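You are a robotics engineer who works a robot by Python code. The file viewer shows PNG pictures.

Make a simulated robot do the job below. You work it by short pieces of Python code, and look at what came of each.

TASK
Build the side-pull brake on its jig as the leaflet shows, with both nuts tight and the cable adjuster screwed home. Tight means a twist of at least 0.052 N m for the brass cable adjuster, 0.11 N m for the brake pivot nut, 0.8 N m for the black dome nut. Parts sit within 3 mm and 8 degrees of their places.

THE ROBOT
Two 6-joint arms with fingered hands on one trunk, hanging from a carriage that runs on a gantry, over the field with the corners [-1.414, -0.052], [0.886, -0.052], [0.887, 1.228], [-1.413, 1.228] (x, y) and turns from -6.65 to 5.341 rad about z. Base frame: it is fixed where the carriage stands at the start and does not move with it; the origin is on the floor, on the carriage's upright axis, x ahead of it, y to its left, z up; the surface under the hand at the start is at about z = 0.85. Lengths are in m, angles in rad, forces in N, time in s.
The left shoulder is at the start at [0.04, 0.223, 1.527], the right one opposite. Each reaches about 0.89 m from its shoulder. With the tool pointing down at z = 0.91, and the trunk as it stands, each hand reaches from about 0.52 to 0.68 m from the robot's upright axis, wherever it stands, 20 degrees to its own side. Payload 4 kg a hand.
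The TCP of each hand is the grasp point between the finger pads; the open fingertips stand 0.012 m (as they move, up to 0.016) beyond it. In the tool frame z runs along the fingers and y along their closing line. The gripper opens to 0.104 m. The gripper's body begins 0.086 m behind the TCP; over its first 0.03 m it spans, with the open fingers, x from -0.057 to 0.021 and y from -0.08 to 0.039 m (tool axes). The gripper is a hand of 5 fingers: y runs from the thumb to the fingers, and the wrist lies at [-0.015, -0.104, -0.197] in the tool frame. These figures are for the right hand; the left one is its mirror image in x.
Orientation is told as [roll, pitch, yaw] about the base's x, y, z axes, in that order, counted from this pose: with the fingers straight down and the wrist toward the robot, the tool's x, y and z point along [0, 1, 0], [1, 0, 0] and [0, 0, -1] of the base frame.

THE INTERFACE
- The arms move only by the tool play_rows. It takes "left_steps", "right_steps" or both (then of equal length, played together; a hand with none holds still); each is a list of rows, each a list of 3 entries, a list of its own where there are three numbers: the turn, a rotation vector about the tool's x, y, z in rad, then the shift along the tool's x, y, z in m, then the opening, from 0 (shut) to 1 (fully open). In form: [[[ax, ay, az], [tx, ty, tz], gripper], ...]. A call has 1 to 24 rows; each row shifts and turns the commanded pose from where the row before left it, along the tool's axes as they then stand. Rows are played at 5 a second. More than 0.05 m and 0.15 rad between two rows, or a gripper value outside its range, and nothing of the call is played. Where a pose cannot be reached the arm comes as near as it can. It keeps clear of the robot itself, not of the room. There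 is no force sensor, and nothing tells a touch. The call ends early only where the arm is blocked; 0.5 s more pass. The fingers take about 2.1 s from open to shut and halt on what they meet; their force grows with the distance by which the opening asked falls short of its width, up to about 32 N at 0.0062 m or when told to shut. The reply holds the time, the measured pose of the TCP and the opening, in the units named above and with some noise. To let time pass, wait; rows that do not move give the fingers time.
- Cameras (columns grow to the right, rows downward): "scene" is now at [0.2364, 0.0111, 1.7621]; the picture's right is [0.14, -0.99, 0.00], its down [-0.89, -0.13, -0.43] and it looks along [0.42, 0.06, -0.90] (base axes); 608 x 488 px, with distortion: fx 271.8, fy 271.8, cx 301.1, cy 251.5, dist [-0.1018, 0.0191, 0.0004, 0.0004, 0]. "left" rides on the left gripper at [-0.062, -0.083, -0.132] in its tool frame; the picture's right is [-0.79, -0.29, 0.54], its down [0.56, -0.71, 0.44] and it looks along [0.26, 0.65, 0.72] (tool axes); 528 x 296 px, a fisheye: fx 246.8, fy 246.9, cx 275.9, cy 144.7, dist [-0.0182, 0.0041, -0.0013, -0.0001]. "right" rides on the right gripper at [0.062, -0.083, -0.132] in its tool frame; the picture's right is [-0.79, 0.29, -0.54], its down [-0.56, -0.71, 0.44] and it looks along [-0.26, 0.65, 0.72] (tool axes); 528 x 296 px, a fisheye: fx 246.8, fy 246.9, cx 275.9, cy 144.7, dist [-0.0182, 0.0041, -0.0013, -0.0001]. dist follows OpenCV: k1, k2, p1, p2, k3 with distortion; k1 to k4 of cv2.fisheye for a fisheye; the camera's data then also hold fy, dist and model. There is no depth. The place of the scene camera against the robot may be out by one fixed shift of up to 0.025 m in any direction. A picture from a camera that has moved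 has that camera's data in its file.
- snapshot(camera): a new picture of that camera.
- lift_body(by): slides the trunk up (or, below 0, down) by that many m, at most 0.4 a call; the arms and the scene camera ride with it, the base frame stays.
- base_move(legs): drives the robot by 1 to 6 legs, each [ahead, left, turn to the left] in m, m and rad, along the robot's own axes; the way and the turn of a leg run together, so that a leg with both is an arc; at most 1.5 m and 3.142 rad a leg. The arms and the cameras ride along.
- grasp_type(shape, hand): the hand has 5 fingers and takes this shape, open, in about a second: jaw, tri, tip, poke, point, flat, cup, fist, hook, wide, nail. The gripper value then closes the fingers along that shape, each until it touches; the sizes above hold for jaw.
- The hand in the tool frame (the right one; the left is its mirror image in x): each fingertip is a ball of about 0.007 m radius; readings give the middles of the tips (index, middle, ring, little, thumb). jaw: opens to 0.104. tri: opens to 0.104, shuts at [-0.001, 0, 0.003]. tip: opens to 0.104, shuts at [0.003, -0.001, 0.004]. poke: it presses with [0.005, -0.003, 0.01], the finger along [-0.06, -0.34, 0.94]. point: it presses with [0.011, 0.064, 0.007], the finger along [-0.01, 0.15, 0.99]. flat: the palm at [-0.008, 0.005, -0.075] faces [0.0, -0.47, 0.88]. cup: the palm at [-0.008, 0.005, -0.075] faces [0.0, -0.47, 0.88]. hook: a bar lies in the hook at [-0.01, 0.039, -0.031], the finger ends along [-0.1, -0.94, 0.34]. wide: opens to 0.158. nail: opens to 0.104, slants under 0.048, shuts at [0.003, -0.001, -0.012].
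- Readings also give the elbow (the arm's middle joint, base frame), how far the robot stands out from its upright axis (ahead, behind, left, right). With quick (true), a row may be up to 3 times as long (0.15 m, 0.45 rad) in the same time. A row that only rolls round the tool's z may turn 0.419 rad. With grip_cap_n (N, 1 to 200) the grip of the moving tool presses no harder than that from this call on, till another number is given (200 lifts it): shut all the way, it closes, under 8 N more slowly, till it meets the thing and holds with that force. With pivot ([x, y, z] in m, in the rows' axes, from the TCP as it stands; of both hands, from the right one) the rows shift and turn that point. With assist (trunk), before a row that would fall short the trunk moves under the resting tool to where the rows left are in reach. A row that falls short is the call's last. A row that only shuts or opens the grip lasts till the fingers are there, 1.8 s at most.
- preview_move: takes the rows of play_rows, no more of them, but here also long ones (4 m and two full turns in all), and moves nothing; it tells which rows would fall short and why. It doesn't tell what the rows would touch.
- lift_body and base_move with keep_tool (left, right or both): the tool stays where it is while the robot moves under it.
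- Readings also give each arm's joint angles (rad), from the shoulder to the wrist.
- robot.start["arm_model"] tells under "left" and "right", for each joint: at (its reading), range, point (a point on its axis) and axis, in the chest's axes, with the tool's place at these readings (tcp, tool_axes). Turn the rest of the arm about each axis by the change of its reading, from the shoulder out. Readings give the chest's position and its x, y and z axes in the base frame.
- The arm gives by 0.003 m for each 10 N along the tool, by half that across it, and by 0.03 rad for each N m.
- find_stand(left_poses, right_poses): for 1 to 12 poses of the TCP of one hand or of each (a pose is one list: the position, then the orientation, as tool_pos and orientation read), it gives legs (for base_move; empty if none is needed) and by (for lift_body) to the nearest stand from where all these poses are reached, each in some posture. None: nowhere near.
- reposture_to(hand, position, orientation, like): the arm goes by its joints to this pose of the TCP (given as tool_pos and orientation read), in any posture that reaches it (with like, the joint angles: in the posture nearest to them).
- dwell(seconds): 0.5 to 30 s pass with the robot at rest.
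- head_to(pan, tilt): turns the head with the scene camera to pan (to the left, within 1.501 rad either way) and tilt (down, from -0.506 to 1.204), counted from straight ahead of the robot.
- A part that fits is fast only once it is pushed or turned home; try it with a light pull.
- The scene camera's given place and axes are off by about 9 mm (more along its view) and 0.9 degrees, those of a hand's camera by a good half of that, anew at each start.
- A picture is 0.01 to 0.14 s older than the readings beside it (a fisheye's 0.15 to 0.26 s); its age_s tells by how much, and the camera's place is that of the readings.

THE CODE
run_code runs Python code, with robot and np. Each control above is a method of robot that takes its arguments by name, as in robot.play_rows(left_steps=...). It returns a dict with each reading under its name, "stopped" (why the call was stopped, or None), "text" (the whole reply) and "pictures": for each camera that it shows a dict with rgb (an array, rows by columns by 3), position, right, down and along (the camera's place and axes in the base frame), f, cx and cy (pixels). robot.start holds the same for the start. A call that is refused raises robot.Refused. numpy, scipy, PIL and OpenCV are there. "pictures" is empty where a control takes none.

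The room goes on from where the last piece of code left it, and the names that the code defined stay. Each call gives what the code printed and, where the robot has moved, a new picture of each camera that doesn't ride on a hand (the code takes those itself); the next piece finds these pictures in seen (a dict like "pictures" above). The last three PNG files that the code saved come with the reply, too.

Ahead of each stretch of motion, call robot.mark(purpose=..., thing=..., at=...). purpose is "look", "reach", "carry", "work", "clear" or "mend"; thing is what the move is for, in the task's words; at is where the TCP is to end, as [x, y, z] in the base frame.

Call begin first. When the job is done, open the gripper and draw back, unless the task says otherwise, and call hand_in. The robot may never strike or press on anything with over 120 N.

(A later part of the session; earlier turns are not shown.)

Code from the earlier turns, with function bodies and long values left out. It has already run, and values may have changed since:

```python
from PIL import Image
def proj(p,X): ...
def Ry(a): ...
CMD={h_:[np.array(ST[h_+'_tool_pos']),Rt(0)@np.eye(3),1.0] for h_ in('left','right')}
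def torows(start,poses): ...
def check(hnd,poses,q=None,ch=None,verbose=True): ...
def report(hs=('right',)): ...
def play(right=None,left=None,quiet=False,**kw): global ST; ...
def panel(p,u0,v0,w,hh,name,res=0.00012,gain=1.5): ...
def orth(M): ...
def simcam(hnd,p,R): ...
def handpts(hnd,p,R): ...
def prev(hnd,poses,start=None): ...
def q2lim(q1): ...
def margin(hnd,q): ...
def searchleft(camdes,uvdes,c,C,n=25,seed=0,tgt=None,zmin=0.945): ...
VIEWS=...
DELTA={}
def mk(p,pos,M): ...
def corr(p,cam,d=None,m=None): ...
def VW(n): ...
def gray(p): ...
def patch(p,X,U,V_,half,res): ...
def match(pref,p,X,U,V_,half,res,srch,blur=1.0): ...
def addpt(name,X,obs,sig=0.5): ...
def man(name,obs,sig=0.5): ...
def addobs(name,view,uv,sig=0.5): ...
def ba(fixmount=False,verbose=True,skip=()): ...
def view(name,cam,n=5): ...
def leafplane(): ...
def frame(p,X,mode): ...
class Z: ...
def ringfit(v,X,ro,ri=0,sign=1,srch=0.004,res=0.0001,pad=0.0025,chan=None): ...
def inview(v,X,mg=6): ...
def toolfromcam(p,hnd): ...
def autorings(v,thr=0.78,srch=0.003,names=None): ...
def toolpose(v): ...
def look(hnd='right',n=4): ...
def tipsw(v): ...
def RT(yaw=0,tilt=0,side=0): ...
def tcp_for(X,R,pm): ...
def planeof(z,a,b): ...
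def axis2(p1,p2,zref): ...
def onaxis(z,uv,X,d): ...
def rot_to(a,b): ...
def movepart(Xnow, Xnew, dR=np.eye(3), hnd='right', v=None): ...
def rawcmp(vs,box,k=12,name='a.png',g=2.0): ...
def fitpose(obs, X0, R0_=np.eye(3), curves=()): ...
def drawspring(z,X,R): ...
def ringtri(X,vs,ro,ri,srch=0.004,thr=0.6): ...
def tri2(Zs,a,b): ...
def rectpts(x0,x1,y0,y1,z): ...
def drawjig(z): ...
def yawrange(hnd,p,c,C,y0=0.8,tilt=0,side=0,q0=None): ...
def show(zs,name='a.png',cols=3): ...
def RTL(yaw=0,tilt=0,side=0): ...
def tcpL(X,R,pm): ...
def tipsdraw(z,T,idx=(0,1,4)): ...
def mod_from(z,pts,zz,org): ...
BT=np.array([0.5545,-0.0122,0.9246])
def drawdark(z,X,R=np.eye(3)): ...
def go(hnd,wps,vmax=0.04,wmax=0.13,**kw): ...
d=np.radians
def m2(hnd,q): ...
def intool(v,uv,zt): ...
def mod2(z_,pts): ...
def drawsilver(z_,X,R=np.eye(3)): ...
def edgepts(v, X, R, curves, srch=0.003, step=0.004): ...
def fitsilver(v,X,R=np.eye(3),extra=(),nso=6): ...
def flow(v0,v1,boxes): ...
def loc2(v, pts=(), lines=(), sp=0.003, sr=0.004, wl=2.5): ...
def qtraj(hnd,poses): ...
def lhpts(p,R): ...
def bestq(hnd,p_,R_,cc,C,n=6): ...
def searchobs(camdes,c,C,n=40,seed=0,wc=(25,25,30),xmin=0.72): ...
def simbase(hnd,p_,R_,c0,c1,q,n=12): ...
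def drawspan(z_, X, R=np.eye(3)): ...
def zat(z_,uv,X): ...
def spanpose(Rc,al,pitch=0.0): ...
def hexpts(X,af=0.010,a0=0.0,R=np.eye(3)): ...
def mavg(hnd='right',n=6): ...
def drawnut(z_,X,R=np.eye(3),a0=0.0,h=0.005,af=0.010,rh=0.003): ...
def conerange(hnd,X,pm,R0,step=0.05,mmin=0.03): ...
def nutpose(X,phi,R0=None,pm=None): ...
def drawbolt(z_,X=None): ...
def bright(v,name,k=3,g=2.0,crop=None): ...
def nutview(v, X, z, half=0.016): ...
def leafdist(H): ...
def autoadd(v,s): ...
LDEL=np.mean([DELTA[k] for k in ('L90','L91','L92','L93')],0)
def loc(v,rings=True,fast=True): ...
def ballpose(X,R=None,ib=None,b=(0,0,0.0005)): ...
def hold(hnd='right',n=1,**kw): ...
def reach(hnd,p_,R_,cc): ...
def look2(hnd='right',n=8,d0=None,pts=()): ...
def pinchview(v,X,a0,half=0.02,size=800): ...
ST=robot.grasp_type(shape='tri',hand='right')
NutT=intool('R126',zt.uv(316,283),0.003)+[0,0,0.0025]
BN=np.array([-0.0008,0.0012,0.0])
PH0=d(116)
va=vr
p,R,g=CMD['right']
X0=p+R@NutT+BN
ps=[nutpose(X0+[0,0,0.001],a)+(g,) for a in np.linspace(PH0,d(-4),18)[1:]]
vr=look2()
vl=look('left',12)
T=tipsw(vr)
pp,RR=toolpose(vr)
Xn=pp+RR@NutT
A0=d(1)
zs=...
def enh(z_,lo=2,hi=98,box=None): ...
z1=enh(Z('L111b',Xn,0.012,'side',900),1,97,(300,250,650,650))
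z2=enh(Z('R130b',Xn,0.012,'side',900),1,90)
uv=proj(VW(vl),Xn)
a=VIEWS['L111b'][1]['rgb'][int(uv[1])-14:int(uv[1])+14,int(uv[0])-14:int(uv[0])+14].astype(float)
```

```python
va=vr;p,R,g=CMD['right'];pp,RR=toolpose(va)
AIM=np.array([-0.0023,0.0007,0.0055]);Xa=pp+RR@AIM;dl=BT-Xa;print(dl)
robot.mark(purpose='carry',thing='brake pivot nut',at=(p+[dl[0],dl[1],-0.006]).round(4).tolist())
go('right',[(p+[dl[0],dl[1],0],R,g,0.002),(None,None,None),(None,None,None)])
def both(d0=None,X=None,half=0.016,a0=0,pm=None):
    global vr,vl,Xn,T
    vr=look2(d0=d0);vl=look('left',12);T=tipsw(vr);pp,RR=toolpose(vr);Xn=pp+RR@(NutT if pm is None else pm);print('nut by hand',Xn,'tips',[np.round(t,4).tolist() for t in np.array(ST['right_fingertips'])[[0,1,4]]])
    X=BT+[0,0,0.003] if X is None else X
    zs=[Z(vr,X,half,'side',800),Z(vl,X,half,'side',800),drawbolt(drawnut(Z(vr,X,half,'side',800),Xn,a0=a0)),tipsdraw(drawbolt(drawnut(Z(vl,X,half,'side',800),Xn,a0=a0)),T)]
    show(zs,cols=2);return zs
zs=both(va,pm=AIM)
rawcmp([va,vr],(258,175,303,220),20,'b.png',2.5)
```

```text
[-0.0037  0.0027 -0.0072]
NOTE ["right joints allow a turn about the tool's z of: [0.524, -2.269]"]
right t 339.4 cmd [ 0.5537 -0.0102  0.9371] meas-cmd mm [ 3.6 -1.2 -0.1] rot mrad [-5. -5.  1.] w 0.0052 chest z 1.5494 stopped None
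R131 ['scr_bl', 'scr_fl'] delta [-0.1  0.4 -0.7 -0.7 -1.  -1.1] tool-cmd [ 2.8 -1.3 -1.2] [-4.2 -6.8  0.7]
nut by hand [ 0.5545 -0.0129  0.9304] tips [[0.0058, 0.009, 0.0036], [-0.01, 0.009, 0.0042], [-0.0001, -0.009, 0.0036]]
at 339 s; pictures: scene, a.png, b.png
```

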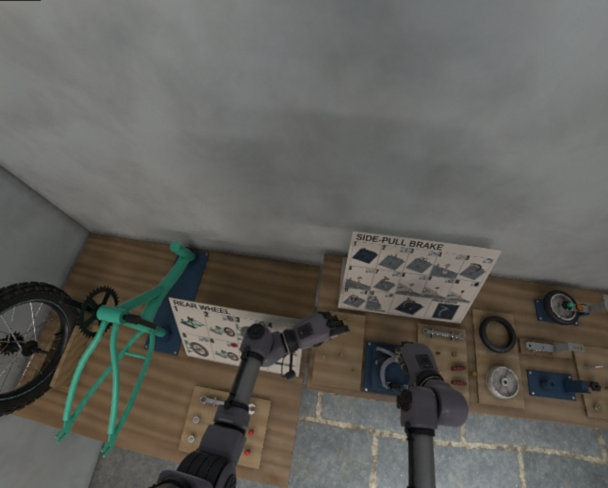

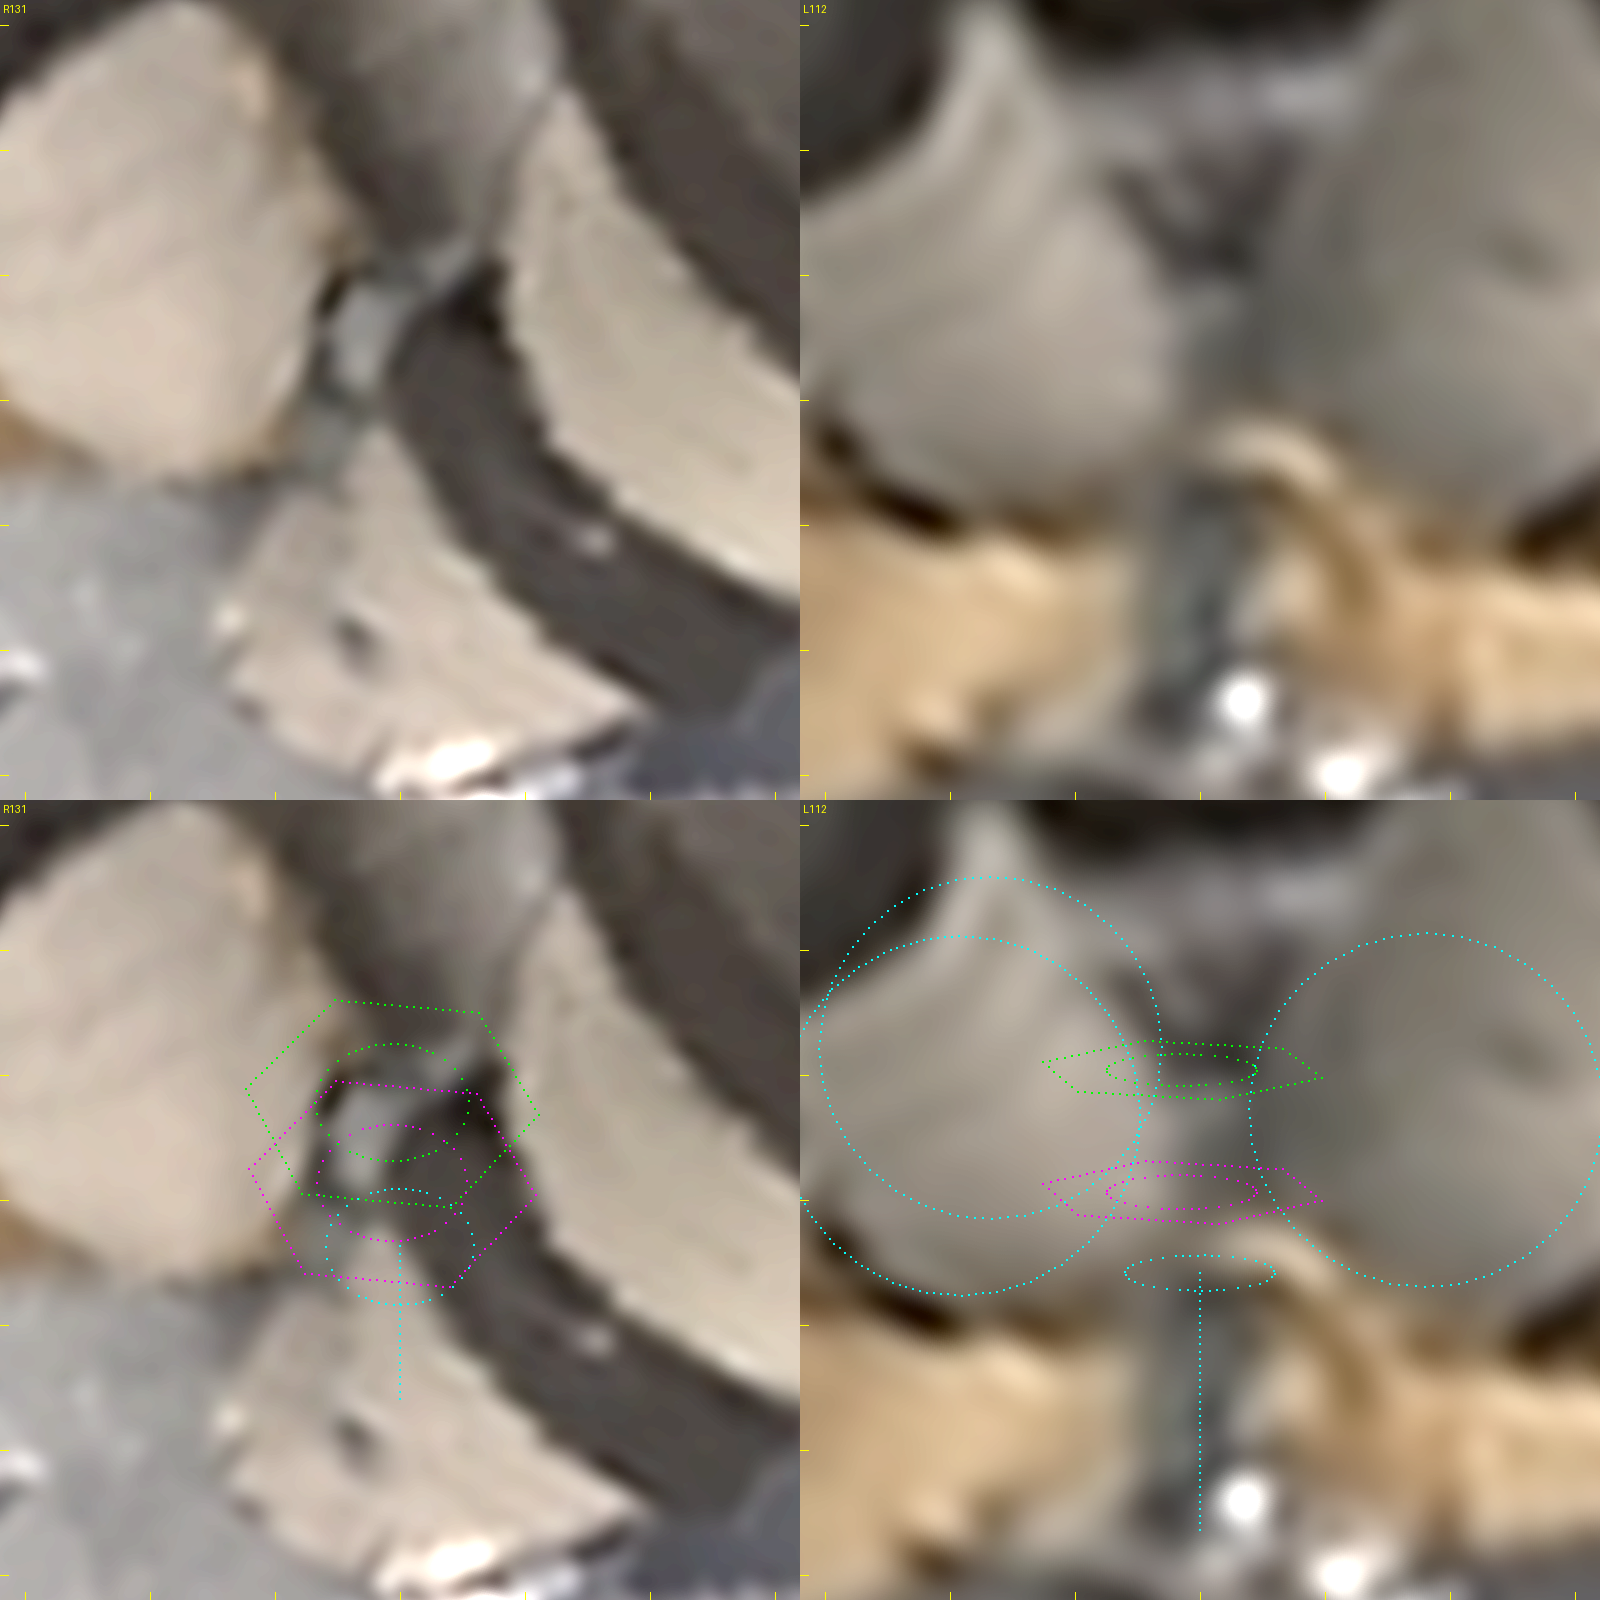

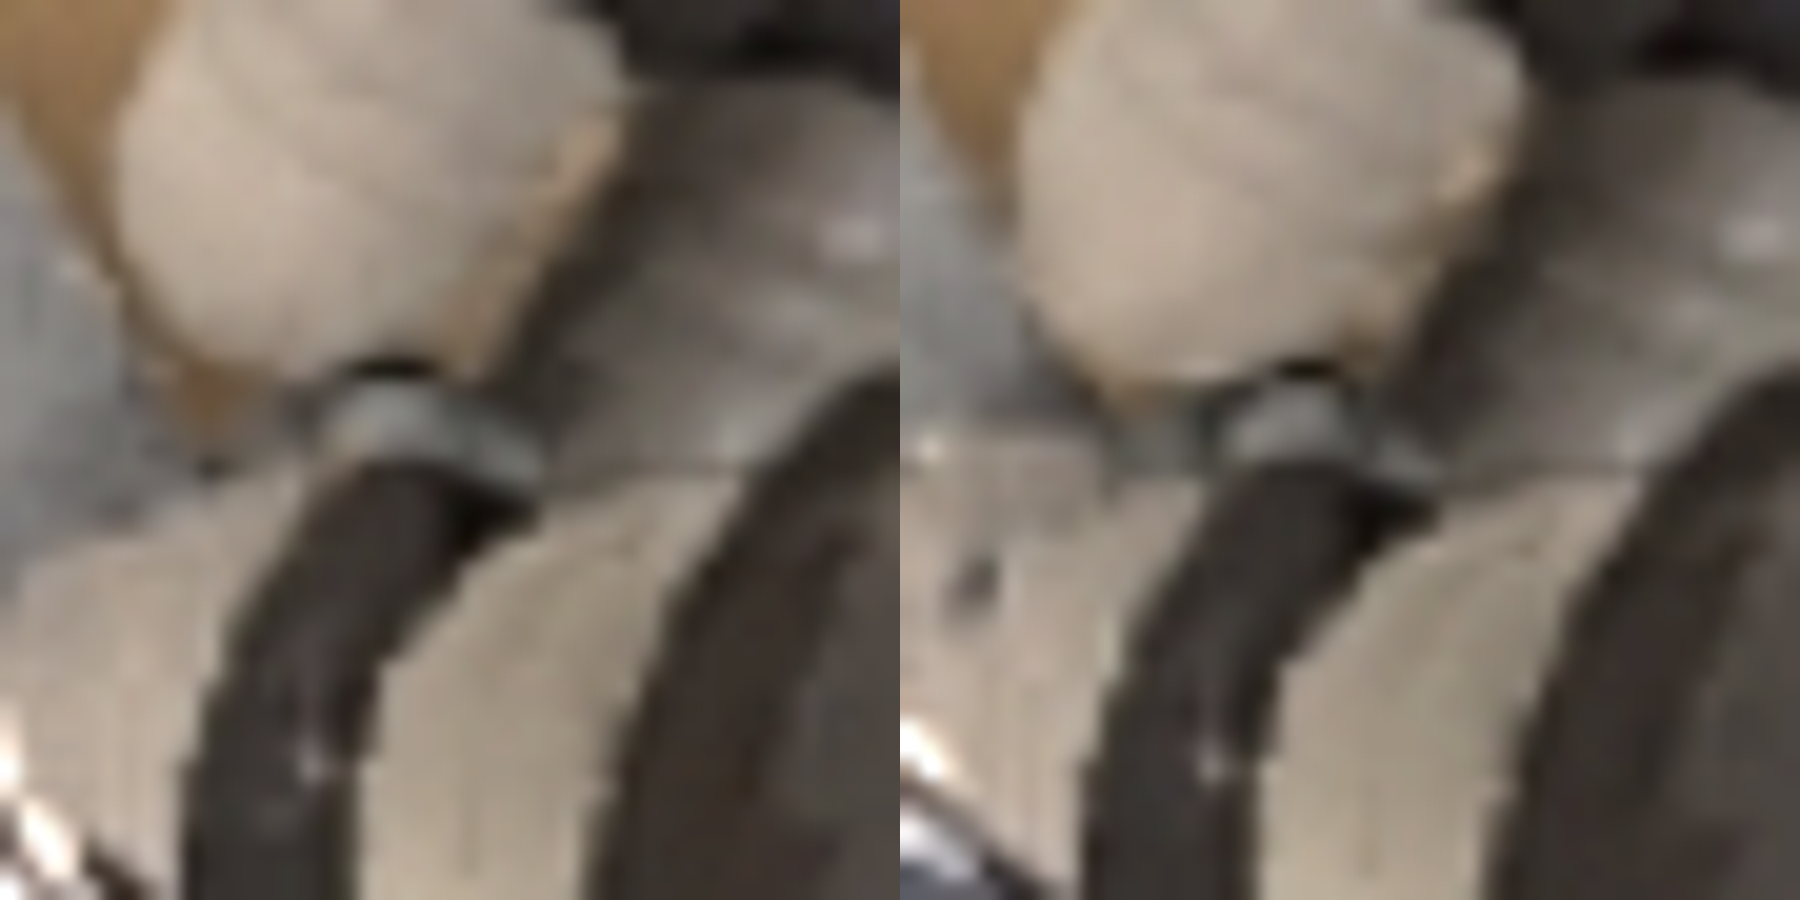

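```python
va=vr;p,R,g=CMD['right'];print(mavg(n=1))
go('right',[(p+[0,0.0002,-0.003],R,g,0.0015),(None,None,None)]);print(mavg(n=1))
go('right',[(p+[0,0.0002,-0.0055],R,g,0.0013),(None,None,None),(None,None,None)]);print(mavg(n=1))
zs=both(va,pm=AIM)
rawcmp([va,vr],(258,175,303,220),20,'b.png',2.5)
```

```text
(array([ 3.64  , -0.3172, -0.1877]), array([-4.1838, -7.2221,  1.4186]))
NOTE ["right joints allow a turn about the tool's z of: [0.524, -2.443]"]
right t 340.6 cmd [ 0.5537 -0.01    0.9341] meas-cmd mm [ 3.8 -0.4 -0.3] rot mrad [-5. -5.  1.] w 0.0073 chest z 1.5494 stopped None
(array([ 2.8551, -0.269 , -0.6043]), array([-4.3587, -5.5685, -0.3122]))
NOTE ["right joints allow a turn about the tool's z of: [0.524, -2.443]"]
right t 341.8 cmd [ 0.5537 -0.01    0.9316] meas-cmd mm [ 1.8 -0.3  0.1] rot mrad [-4. -7.  2.] w 0.0073 chest z 1.5494 stopped None
(array([ 2.7903, -0.356 ,  0.2118]), array([-4.256 , -7.3938, -0.3119]))
R132 ['scr_bl', 'scr_fl'] delta [ 0.3  0.1 -0.3  0.1 -0.6 -1.6] tool-cmd [ 2.8 -0.9 -1.4] [-4.  -7.3 -0.6]
nut by hand [ 0.5545 -0.0124  0.9248] tips [[0.0062, 0.0103, 0.004], [-0.0106, 0.01, 0.004], [0.0, -0.0114, 0.0031]]
at 342 s; pictures: scene, a.png, b.png
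```

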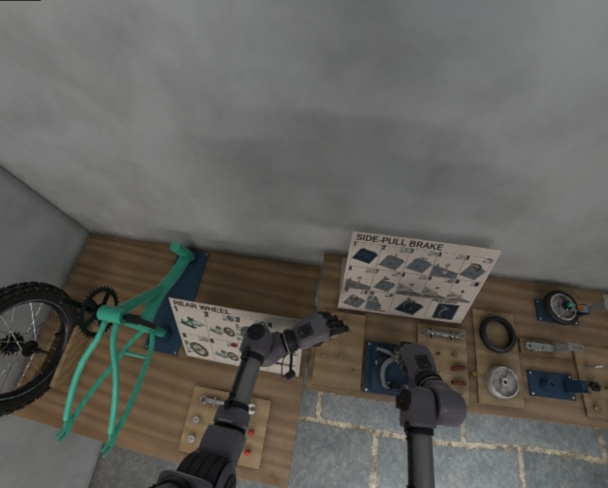

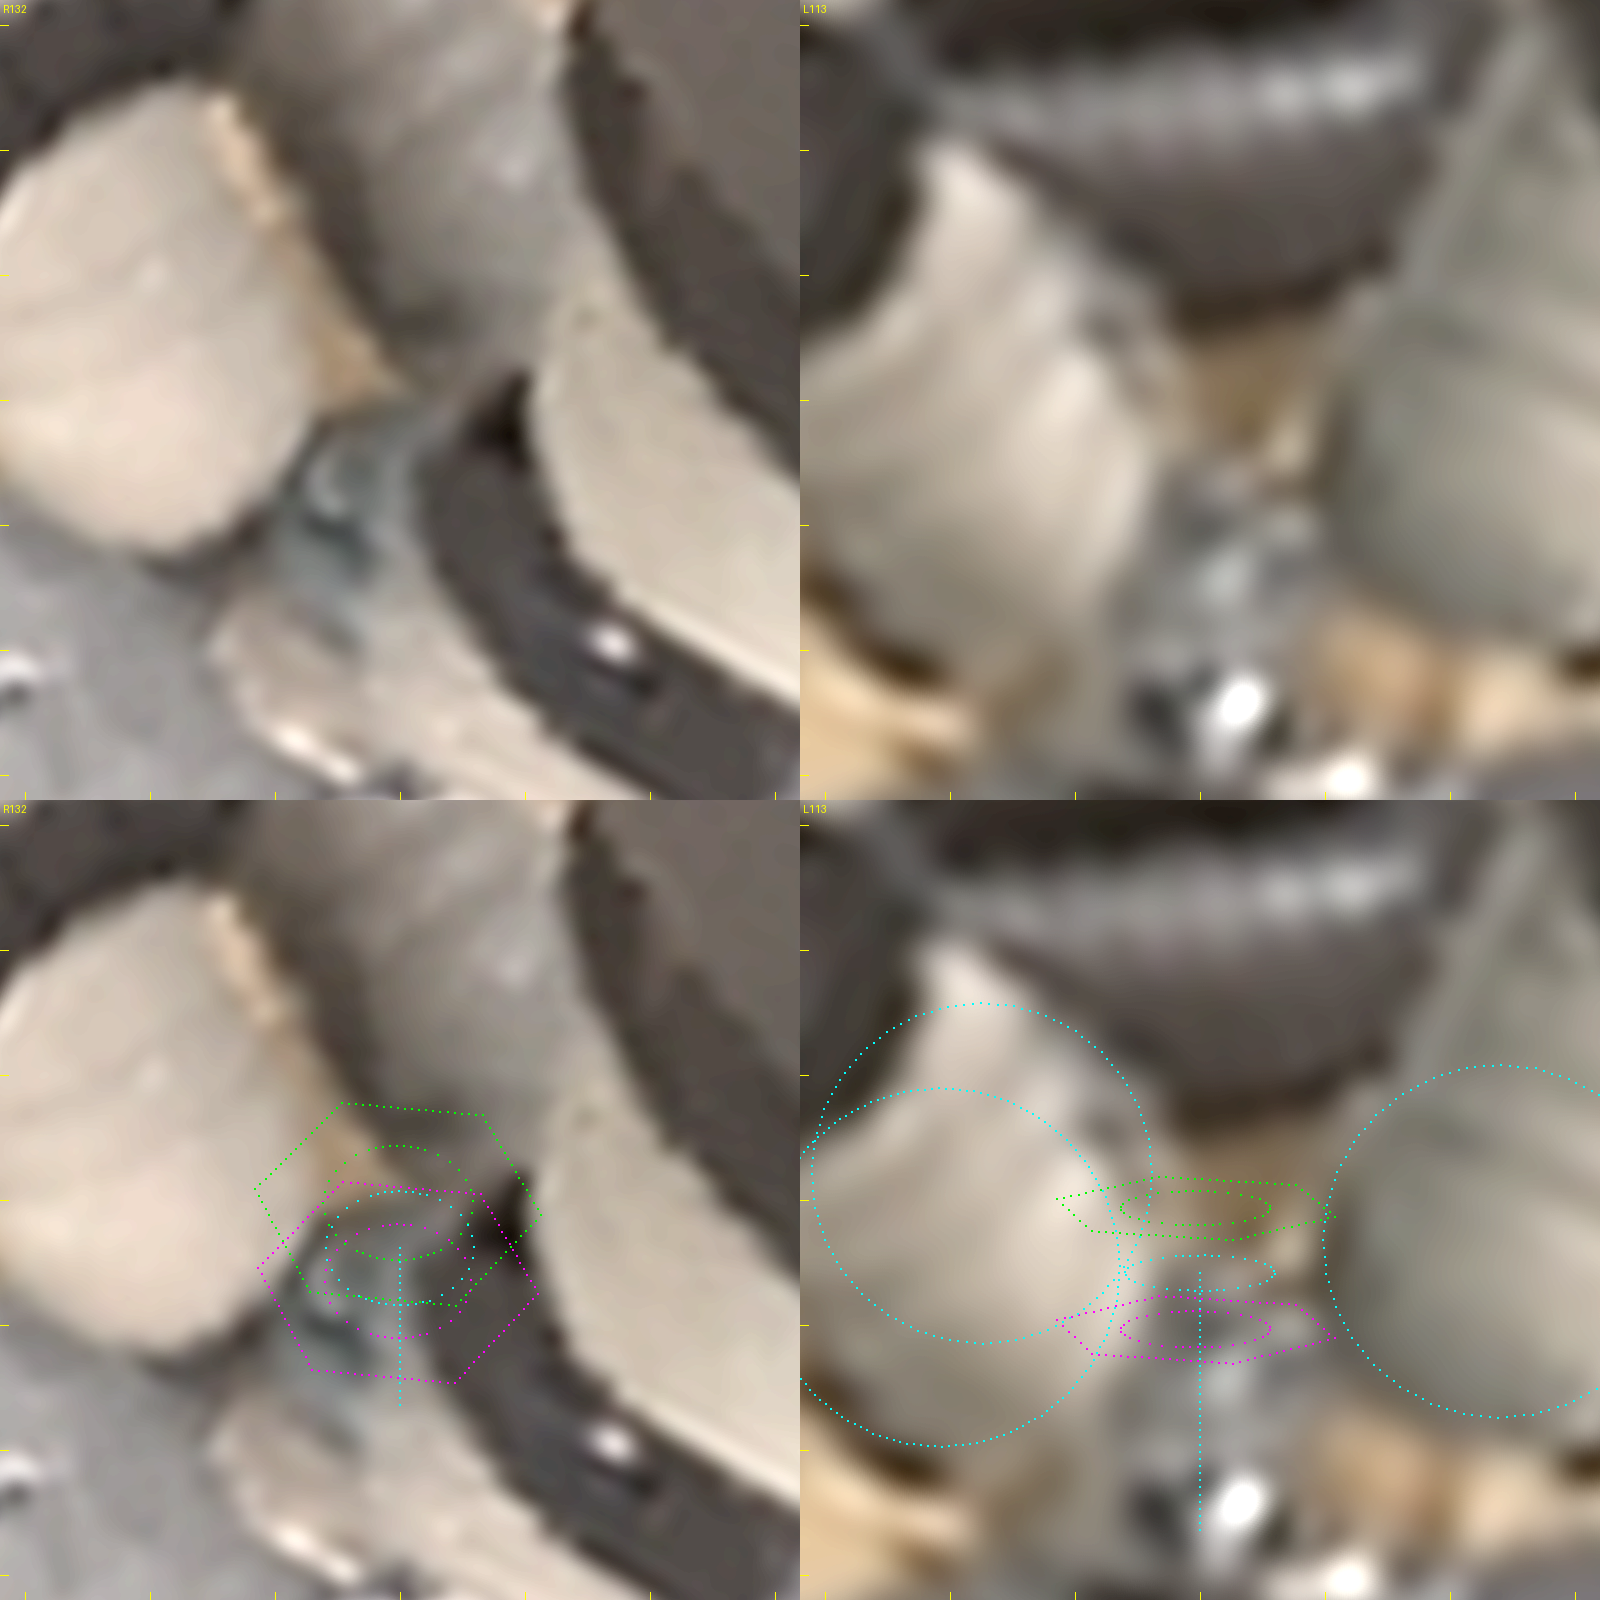

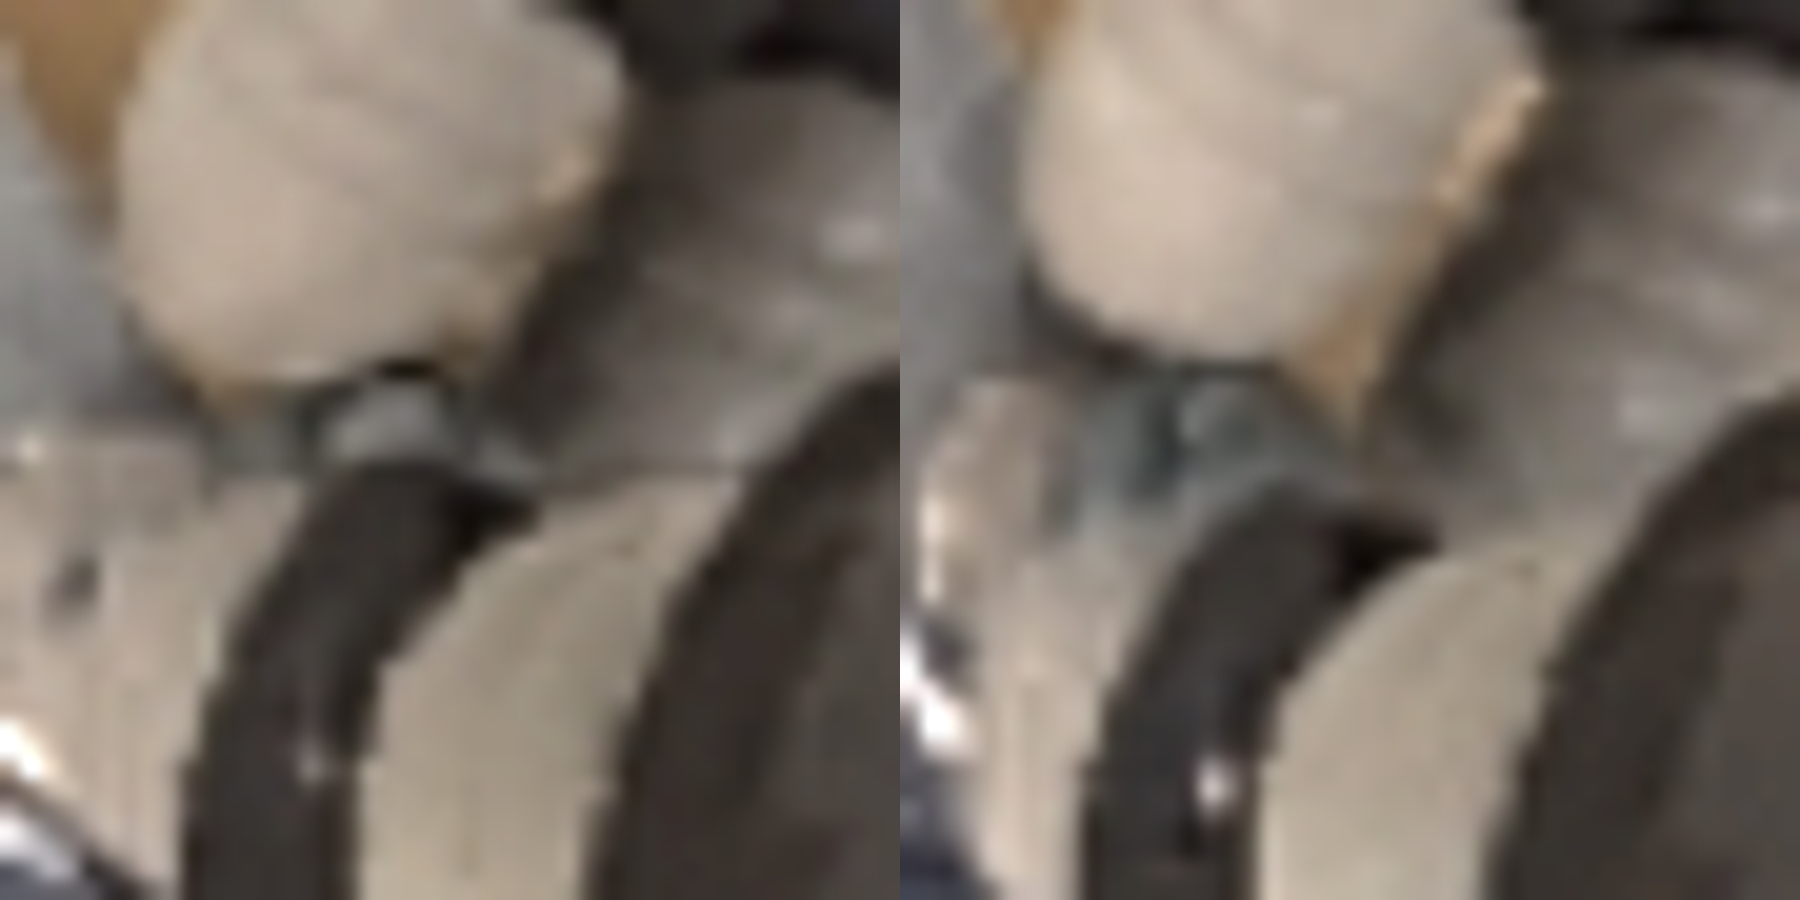

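```python
va=vr
go('right',[(None,None,0.17),(None,None,0.17)])
zs=both(va,pm=AIM)
AX=np.array([-0.0021,0.0002,0.0])
def kb(psi):
    t=(np.degrees(psi)-12)/120;return np.array([0.0028,-0.0009,-0.0012])*(1-t)+np.array([0.0,0.0016,-0.0004])*t
def axpose(psi,z,ax=None,X=None):
    R=RT(psi);X=BT if X is None else X
    return np.array([X[0],X[1],z])-R@(AX if ax is None else ax)-kb(psi),R
ps=[axpose(a,0.9266)+(0.17,) for a in np.linspace(d(12),d(138),8)]
print(robot.preview_move(right_steps=torows(CMD['right'],ps))['text'][:400]);print(torows(CMD['right'],ps)[:3]);check('right',ps)
print(conerange('right',[BT[0],BT[1],0.9266],AX,RT(d(76))))
```

```text
NOTE ["right joints allow a turn about the tool's z of: [0.524, -2.443]"]
right t 342.8 cmd [ 0.5537 -0.01    0.9316] meas-cmd mm [ 1.7 -0.2  0.1] rot mrad [-5. -5.  1.] w 0.0189 chest z 1.5494 stopped None
R133 ['scr_bl', 'scr_fl'] delta [ 0.2  0.1  0.2  0.2 -0.7 -1.8] tool-cmd [ 2.8 -0.9 -1.6] [-3.9 -7.2 -0.1]
nut by hand [ 0.5545 -0.0123  0.9245] tips [[0.007, 0.0161, 0.0042], [-0.0105, 0.0159, 0.0041], [0.0004, -0.0167, 0.003]]
every row is in reach
right fingertips at the last pose, as now bent (base frame): [[0.561, 0.003, 0.923], [0.573, -0.008, 0.923], [0.57, -0.035, 0.983], [0.58, -0.048, 0.989], [0.545, -0.025, 0.924]]
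[[[0.03995621023038941, 0.00016909348387846558, 3.847917334978819e-06], [-0.00012430976398712532, 0.00043531576228860445, 0.003827734802423458], 0.17], [[1.4047440970866287e-21, 2.8711320589148534e-19, -0.3141592653589795], [0.00016721693946727048, -0.00018432434065813877, 0.00012028723395097756], 0.17], [[-6.365267233018654e-20, -3.30220917470587e-19, -0.31415926535897926], [1.0429482095307739e-05, -0.0001040525957700035, 0.0001202872339508647], 0.17]]
check right n 8 err 0.0000 margin 0.06 jump 0.36 q [ 0.12  0.06  1.35  0.5  -1.95 -2.36]
[(-88, array([-0.42, -0.15,  1.71, -0.34, -0.66,  0.32]), np.float64(1.6)), (65, array([ 0.13,  0.04,  1.34,  0.45, -1.97, -2.43]), np.float64(1.0))]
at 343 s; pictures: scene, a.png
```

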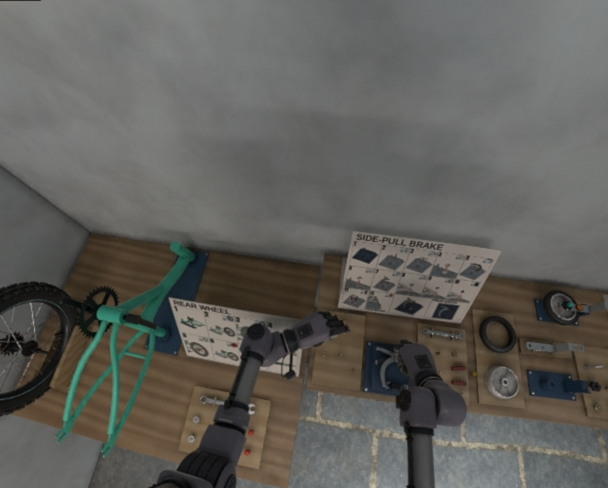

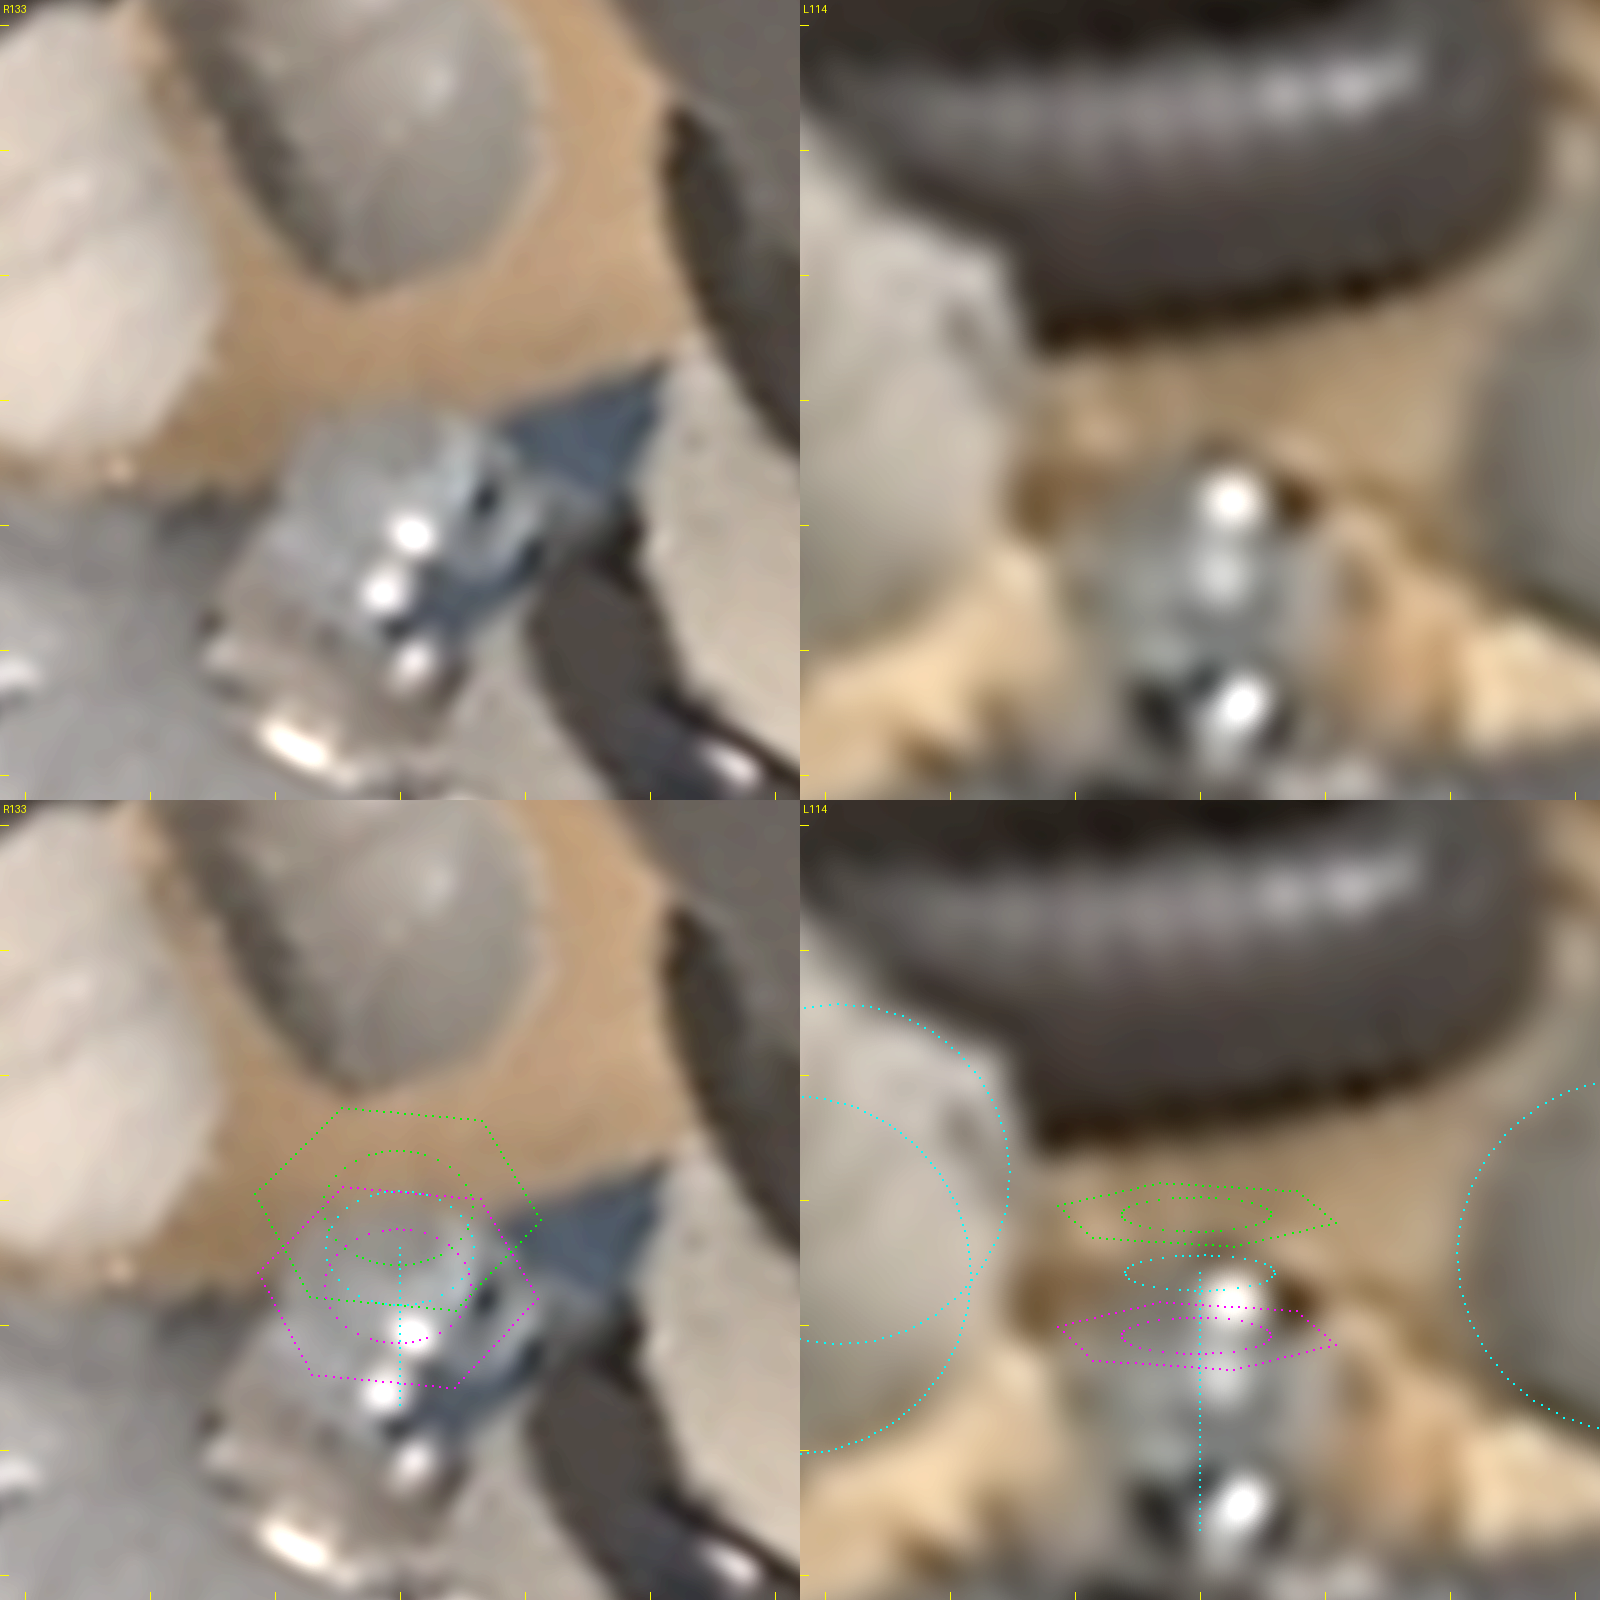

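```python
import inspect
zs=both(d0=vr)
print(ST['text'])
```

```text
R134 ['scr_bl', 'scr_fl'] delta [ 0.2  0.1  0.6  0.1 -0.7 -2. ] tool-cmd [ 2.8 -1.  -1.8] [-3.9 -7.1  0.3]
nut by hand [ 0.5545 -0.0115  0.9243] tips [[0.007, 0.0161, 0.0042], [-0.0105, 0.0159, 0.0041], [0.0004, -0.0167, 0.003]]
time_s: 342.8
left_tool_pos: [0.7351, -0.0603, 0.9781]
left_orientation: [-0.203, -0.895, -2.486]
left_width: 0.0202
left_shape: nail
left_fingertips: [[-0.0072, 0.016, -0.0123], [0.0094, -0.0041, -0.0475], [0.0262, -0.0072, -0.0554], [0.0423, -0.0093, -0.0618], [0.0004, -0.0186, -0.0133]]
left_joint angles: [-0.129, -0.166, 0.0, 1.344, 1.573, -1.065, -1.836]
left_elbow: [0.964, 0.2851, 1.2062]
right_tool_pos: [0.5554, -0.0102, 0.9317]
right_orientation: [0.001, -0.048, -1.357]
right_width: 0.0189
right_shape: tri
right_fingertips: [[0.007, 0.0161, 0.0042], [-0.0105, 0.0159, 0.0041], [-0.0267, -0.0072, -0.0558], [-0.0417, -0.0102, -0.0623], [0.0004, -0.0167, 0.003]]
right_joint angles: [-0.443, -0.01, 0.0, 1.822, 0.202, -0.709, -0.328]
right_elbow: [0.5776, 0.3932, 1.2251]
right joints allow a turn about the tool's z of: [0.524, -2.443]
trunk travel left (down, up): [-0.722, 0.078]
robot x, y, heading: [0.8, 0.3106, -1.569]
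stands out: [0.416, 0.138, 0.287, 0.325]
chest position: [0.7989, 0.312, 1.5494]
chest axes: [[0.0016, -1.0, 0.0], [1.0, 0.0016, 0.0], [0.0, 0.0, 1.0]]
head pan, tilt: [0.145, 1.129]
at 343 s; pictures: a.png
```

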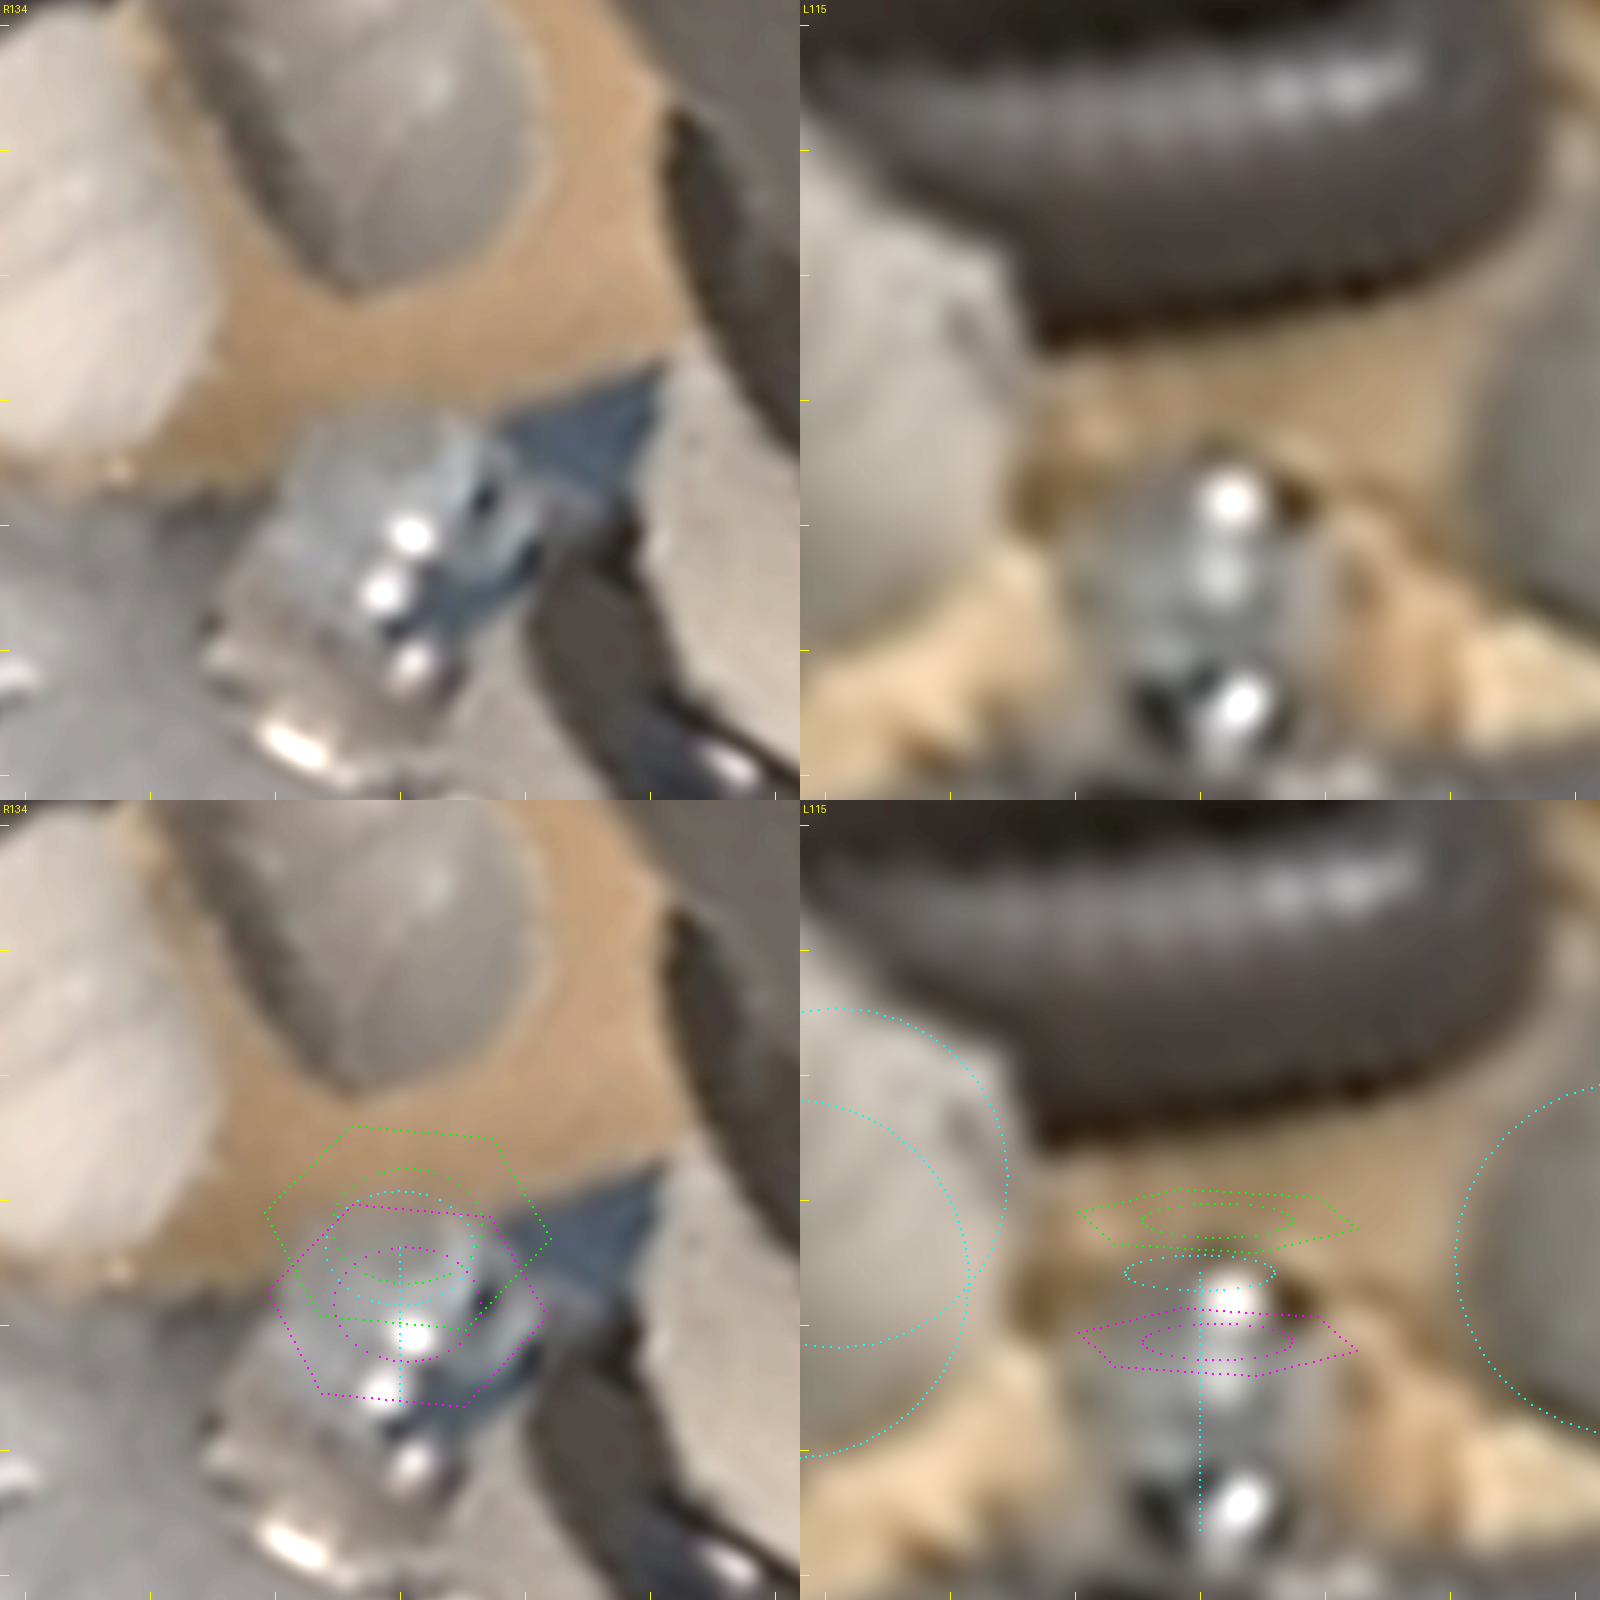

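```python
robot.mark(purpose='work',thing='brake pivot nut',at=[0.5545,-0.0122,0.9266])
ZS=0.9265
def sweep(a0,a1,z0,z1,g0,g1=None,step=17.5):
    g1=g0 if g1 is None else g1
    n=max(1,int(np.ceil(abs(a1-a0)/step)))
    return [axpose(d(a0+(a1-a0)*i/n),z0+(z1-z0)*i/n)+(g0+(g1-g0)*i/n,) for i in range(1,n+1)]
poses=[axpose(d(18),0.9292)+(0.17,)]+sweep(18,136,0.9292,ZS,0.17)
print([np.round(r[0],3).tolist()+np.round(r[1],4).tolist() for r in torows(CMD['right'],poses)])
check('right',poses);print(prev('right',poses))
play(right=poses+[poses[-1]])
zs=both(d0=vr,X=BT-[0,0,0.002])
```

```text
[[0.04, 0.002, -0.105, -0.0001, 0.0005, 0.0013], [-0.0, 0.0, -0.294, 0.0001, -0.0001, 0.0005], [0.0, -0.0, -0.294, -0.0, -0.0001, 0.0005], [-0.0, 0.0, -0.294, -0.0002, -0.0001, 0.0005], [-0.0, 0.0, -0.294, -0.0003, -0.0001, 0.0005], [-0.0, 0.0, -0.294, -0.0005, -0.0002, 0.0005], [0.0, -0.0, -0.294, -0.0006, -0.0003, 0.0005], [0.0, 0.0, -0.294, -0.0006, -0.0004, 0.0005]]
check right n 8 err 0.0000 margin 0.07 jump 0.32 q [ 0.11  0.07  1.36  0.52 -1.94 -2.32]
every row is in reach
NOTE ["right joints allow a turn about the tool's z of: [2.618, -0.349]"]
right t 344.9 cmd [ 0.5529 -0.0126  0.9269] meas-cmd mm [ 1.4 -0.4  0.5] rot mrad [-3. -8. -5.] w 0.019 chest z 1.5494 stopped None
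R135 ['scr_br', 'scr_fr'] delta [ 0.7  0.2  0.5 -0.1  0.3 -2.3] tool-cmd [ 0.9  0.4 -1.6] [-2.7 -8.1 -5.8]
nut by hand [ 0.5552 -0.0138  0.9198] tips [[0.007, 0.0161, 0.0042], [-0.0105, 0.0159, 0.0041], [0.0004, -0.0167, 0.003]]
at 345 s; pictures: scene, a.png
```

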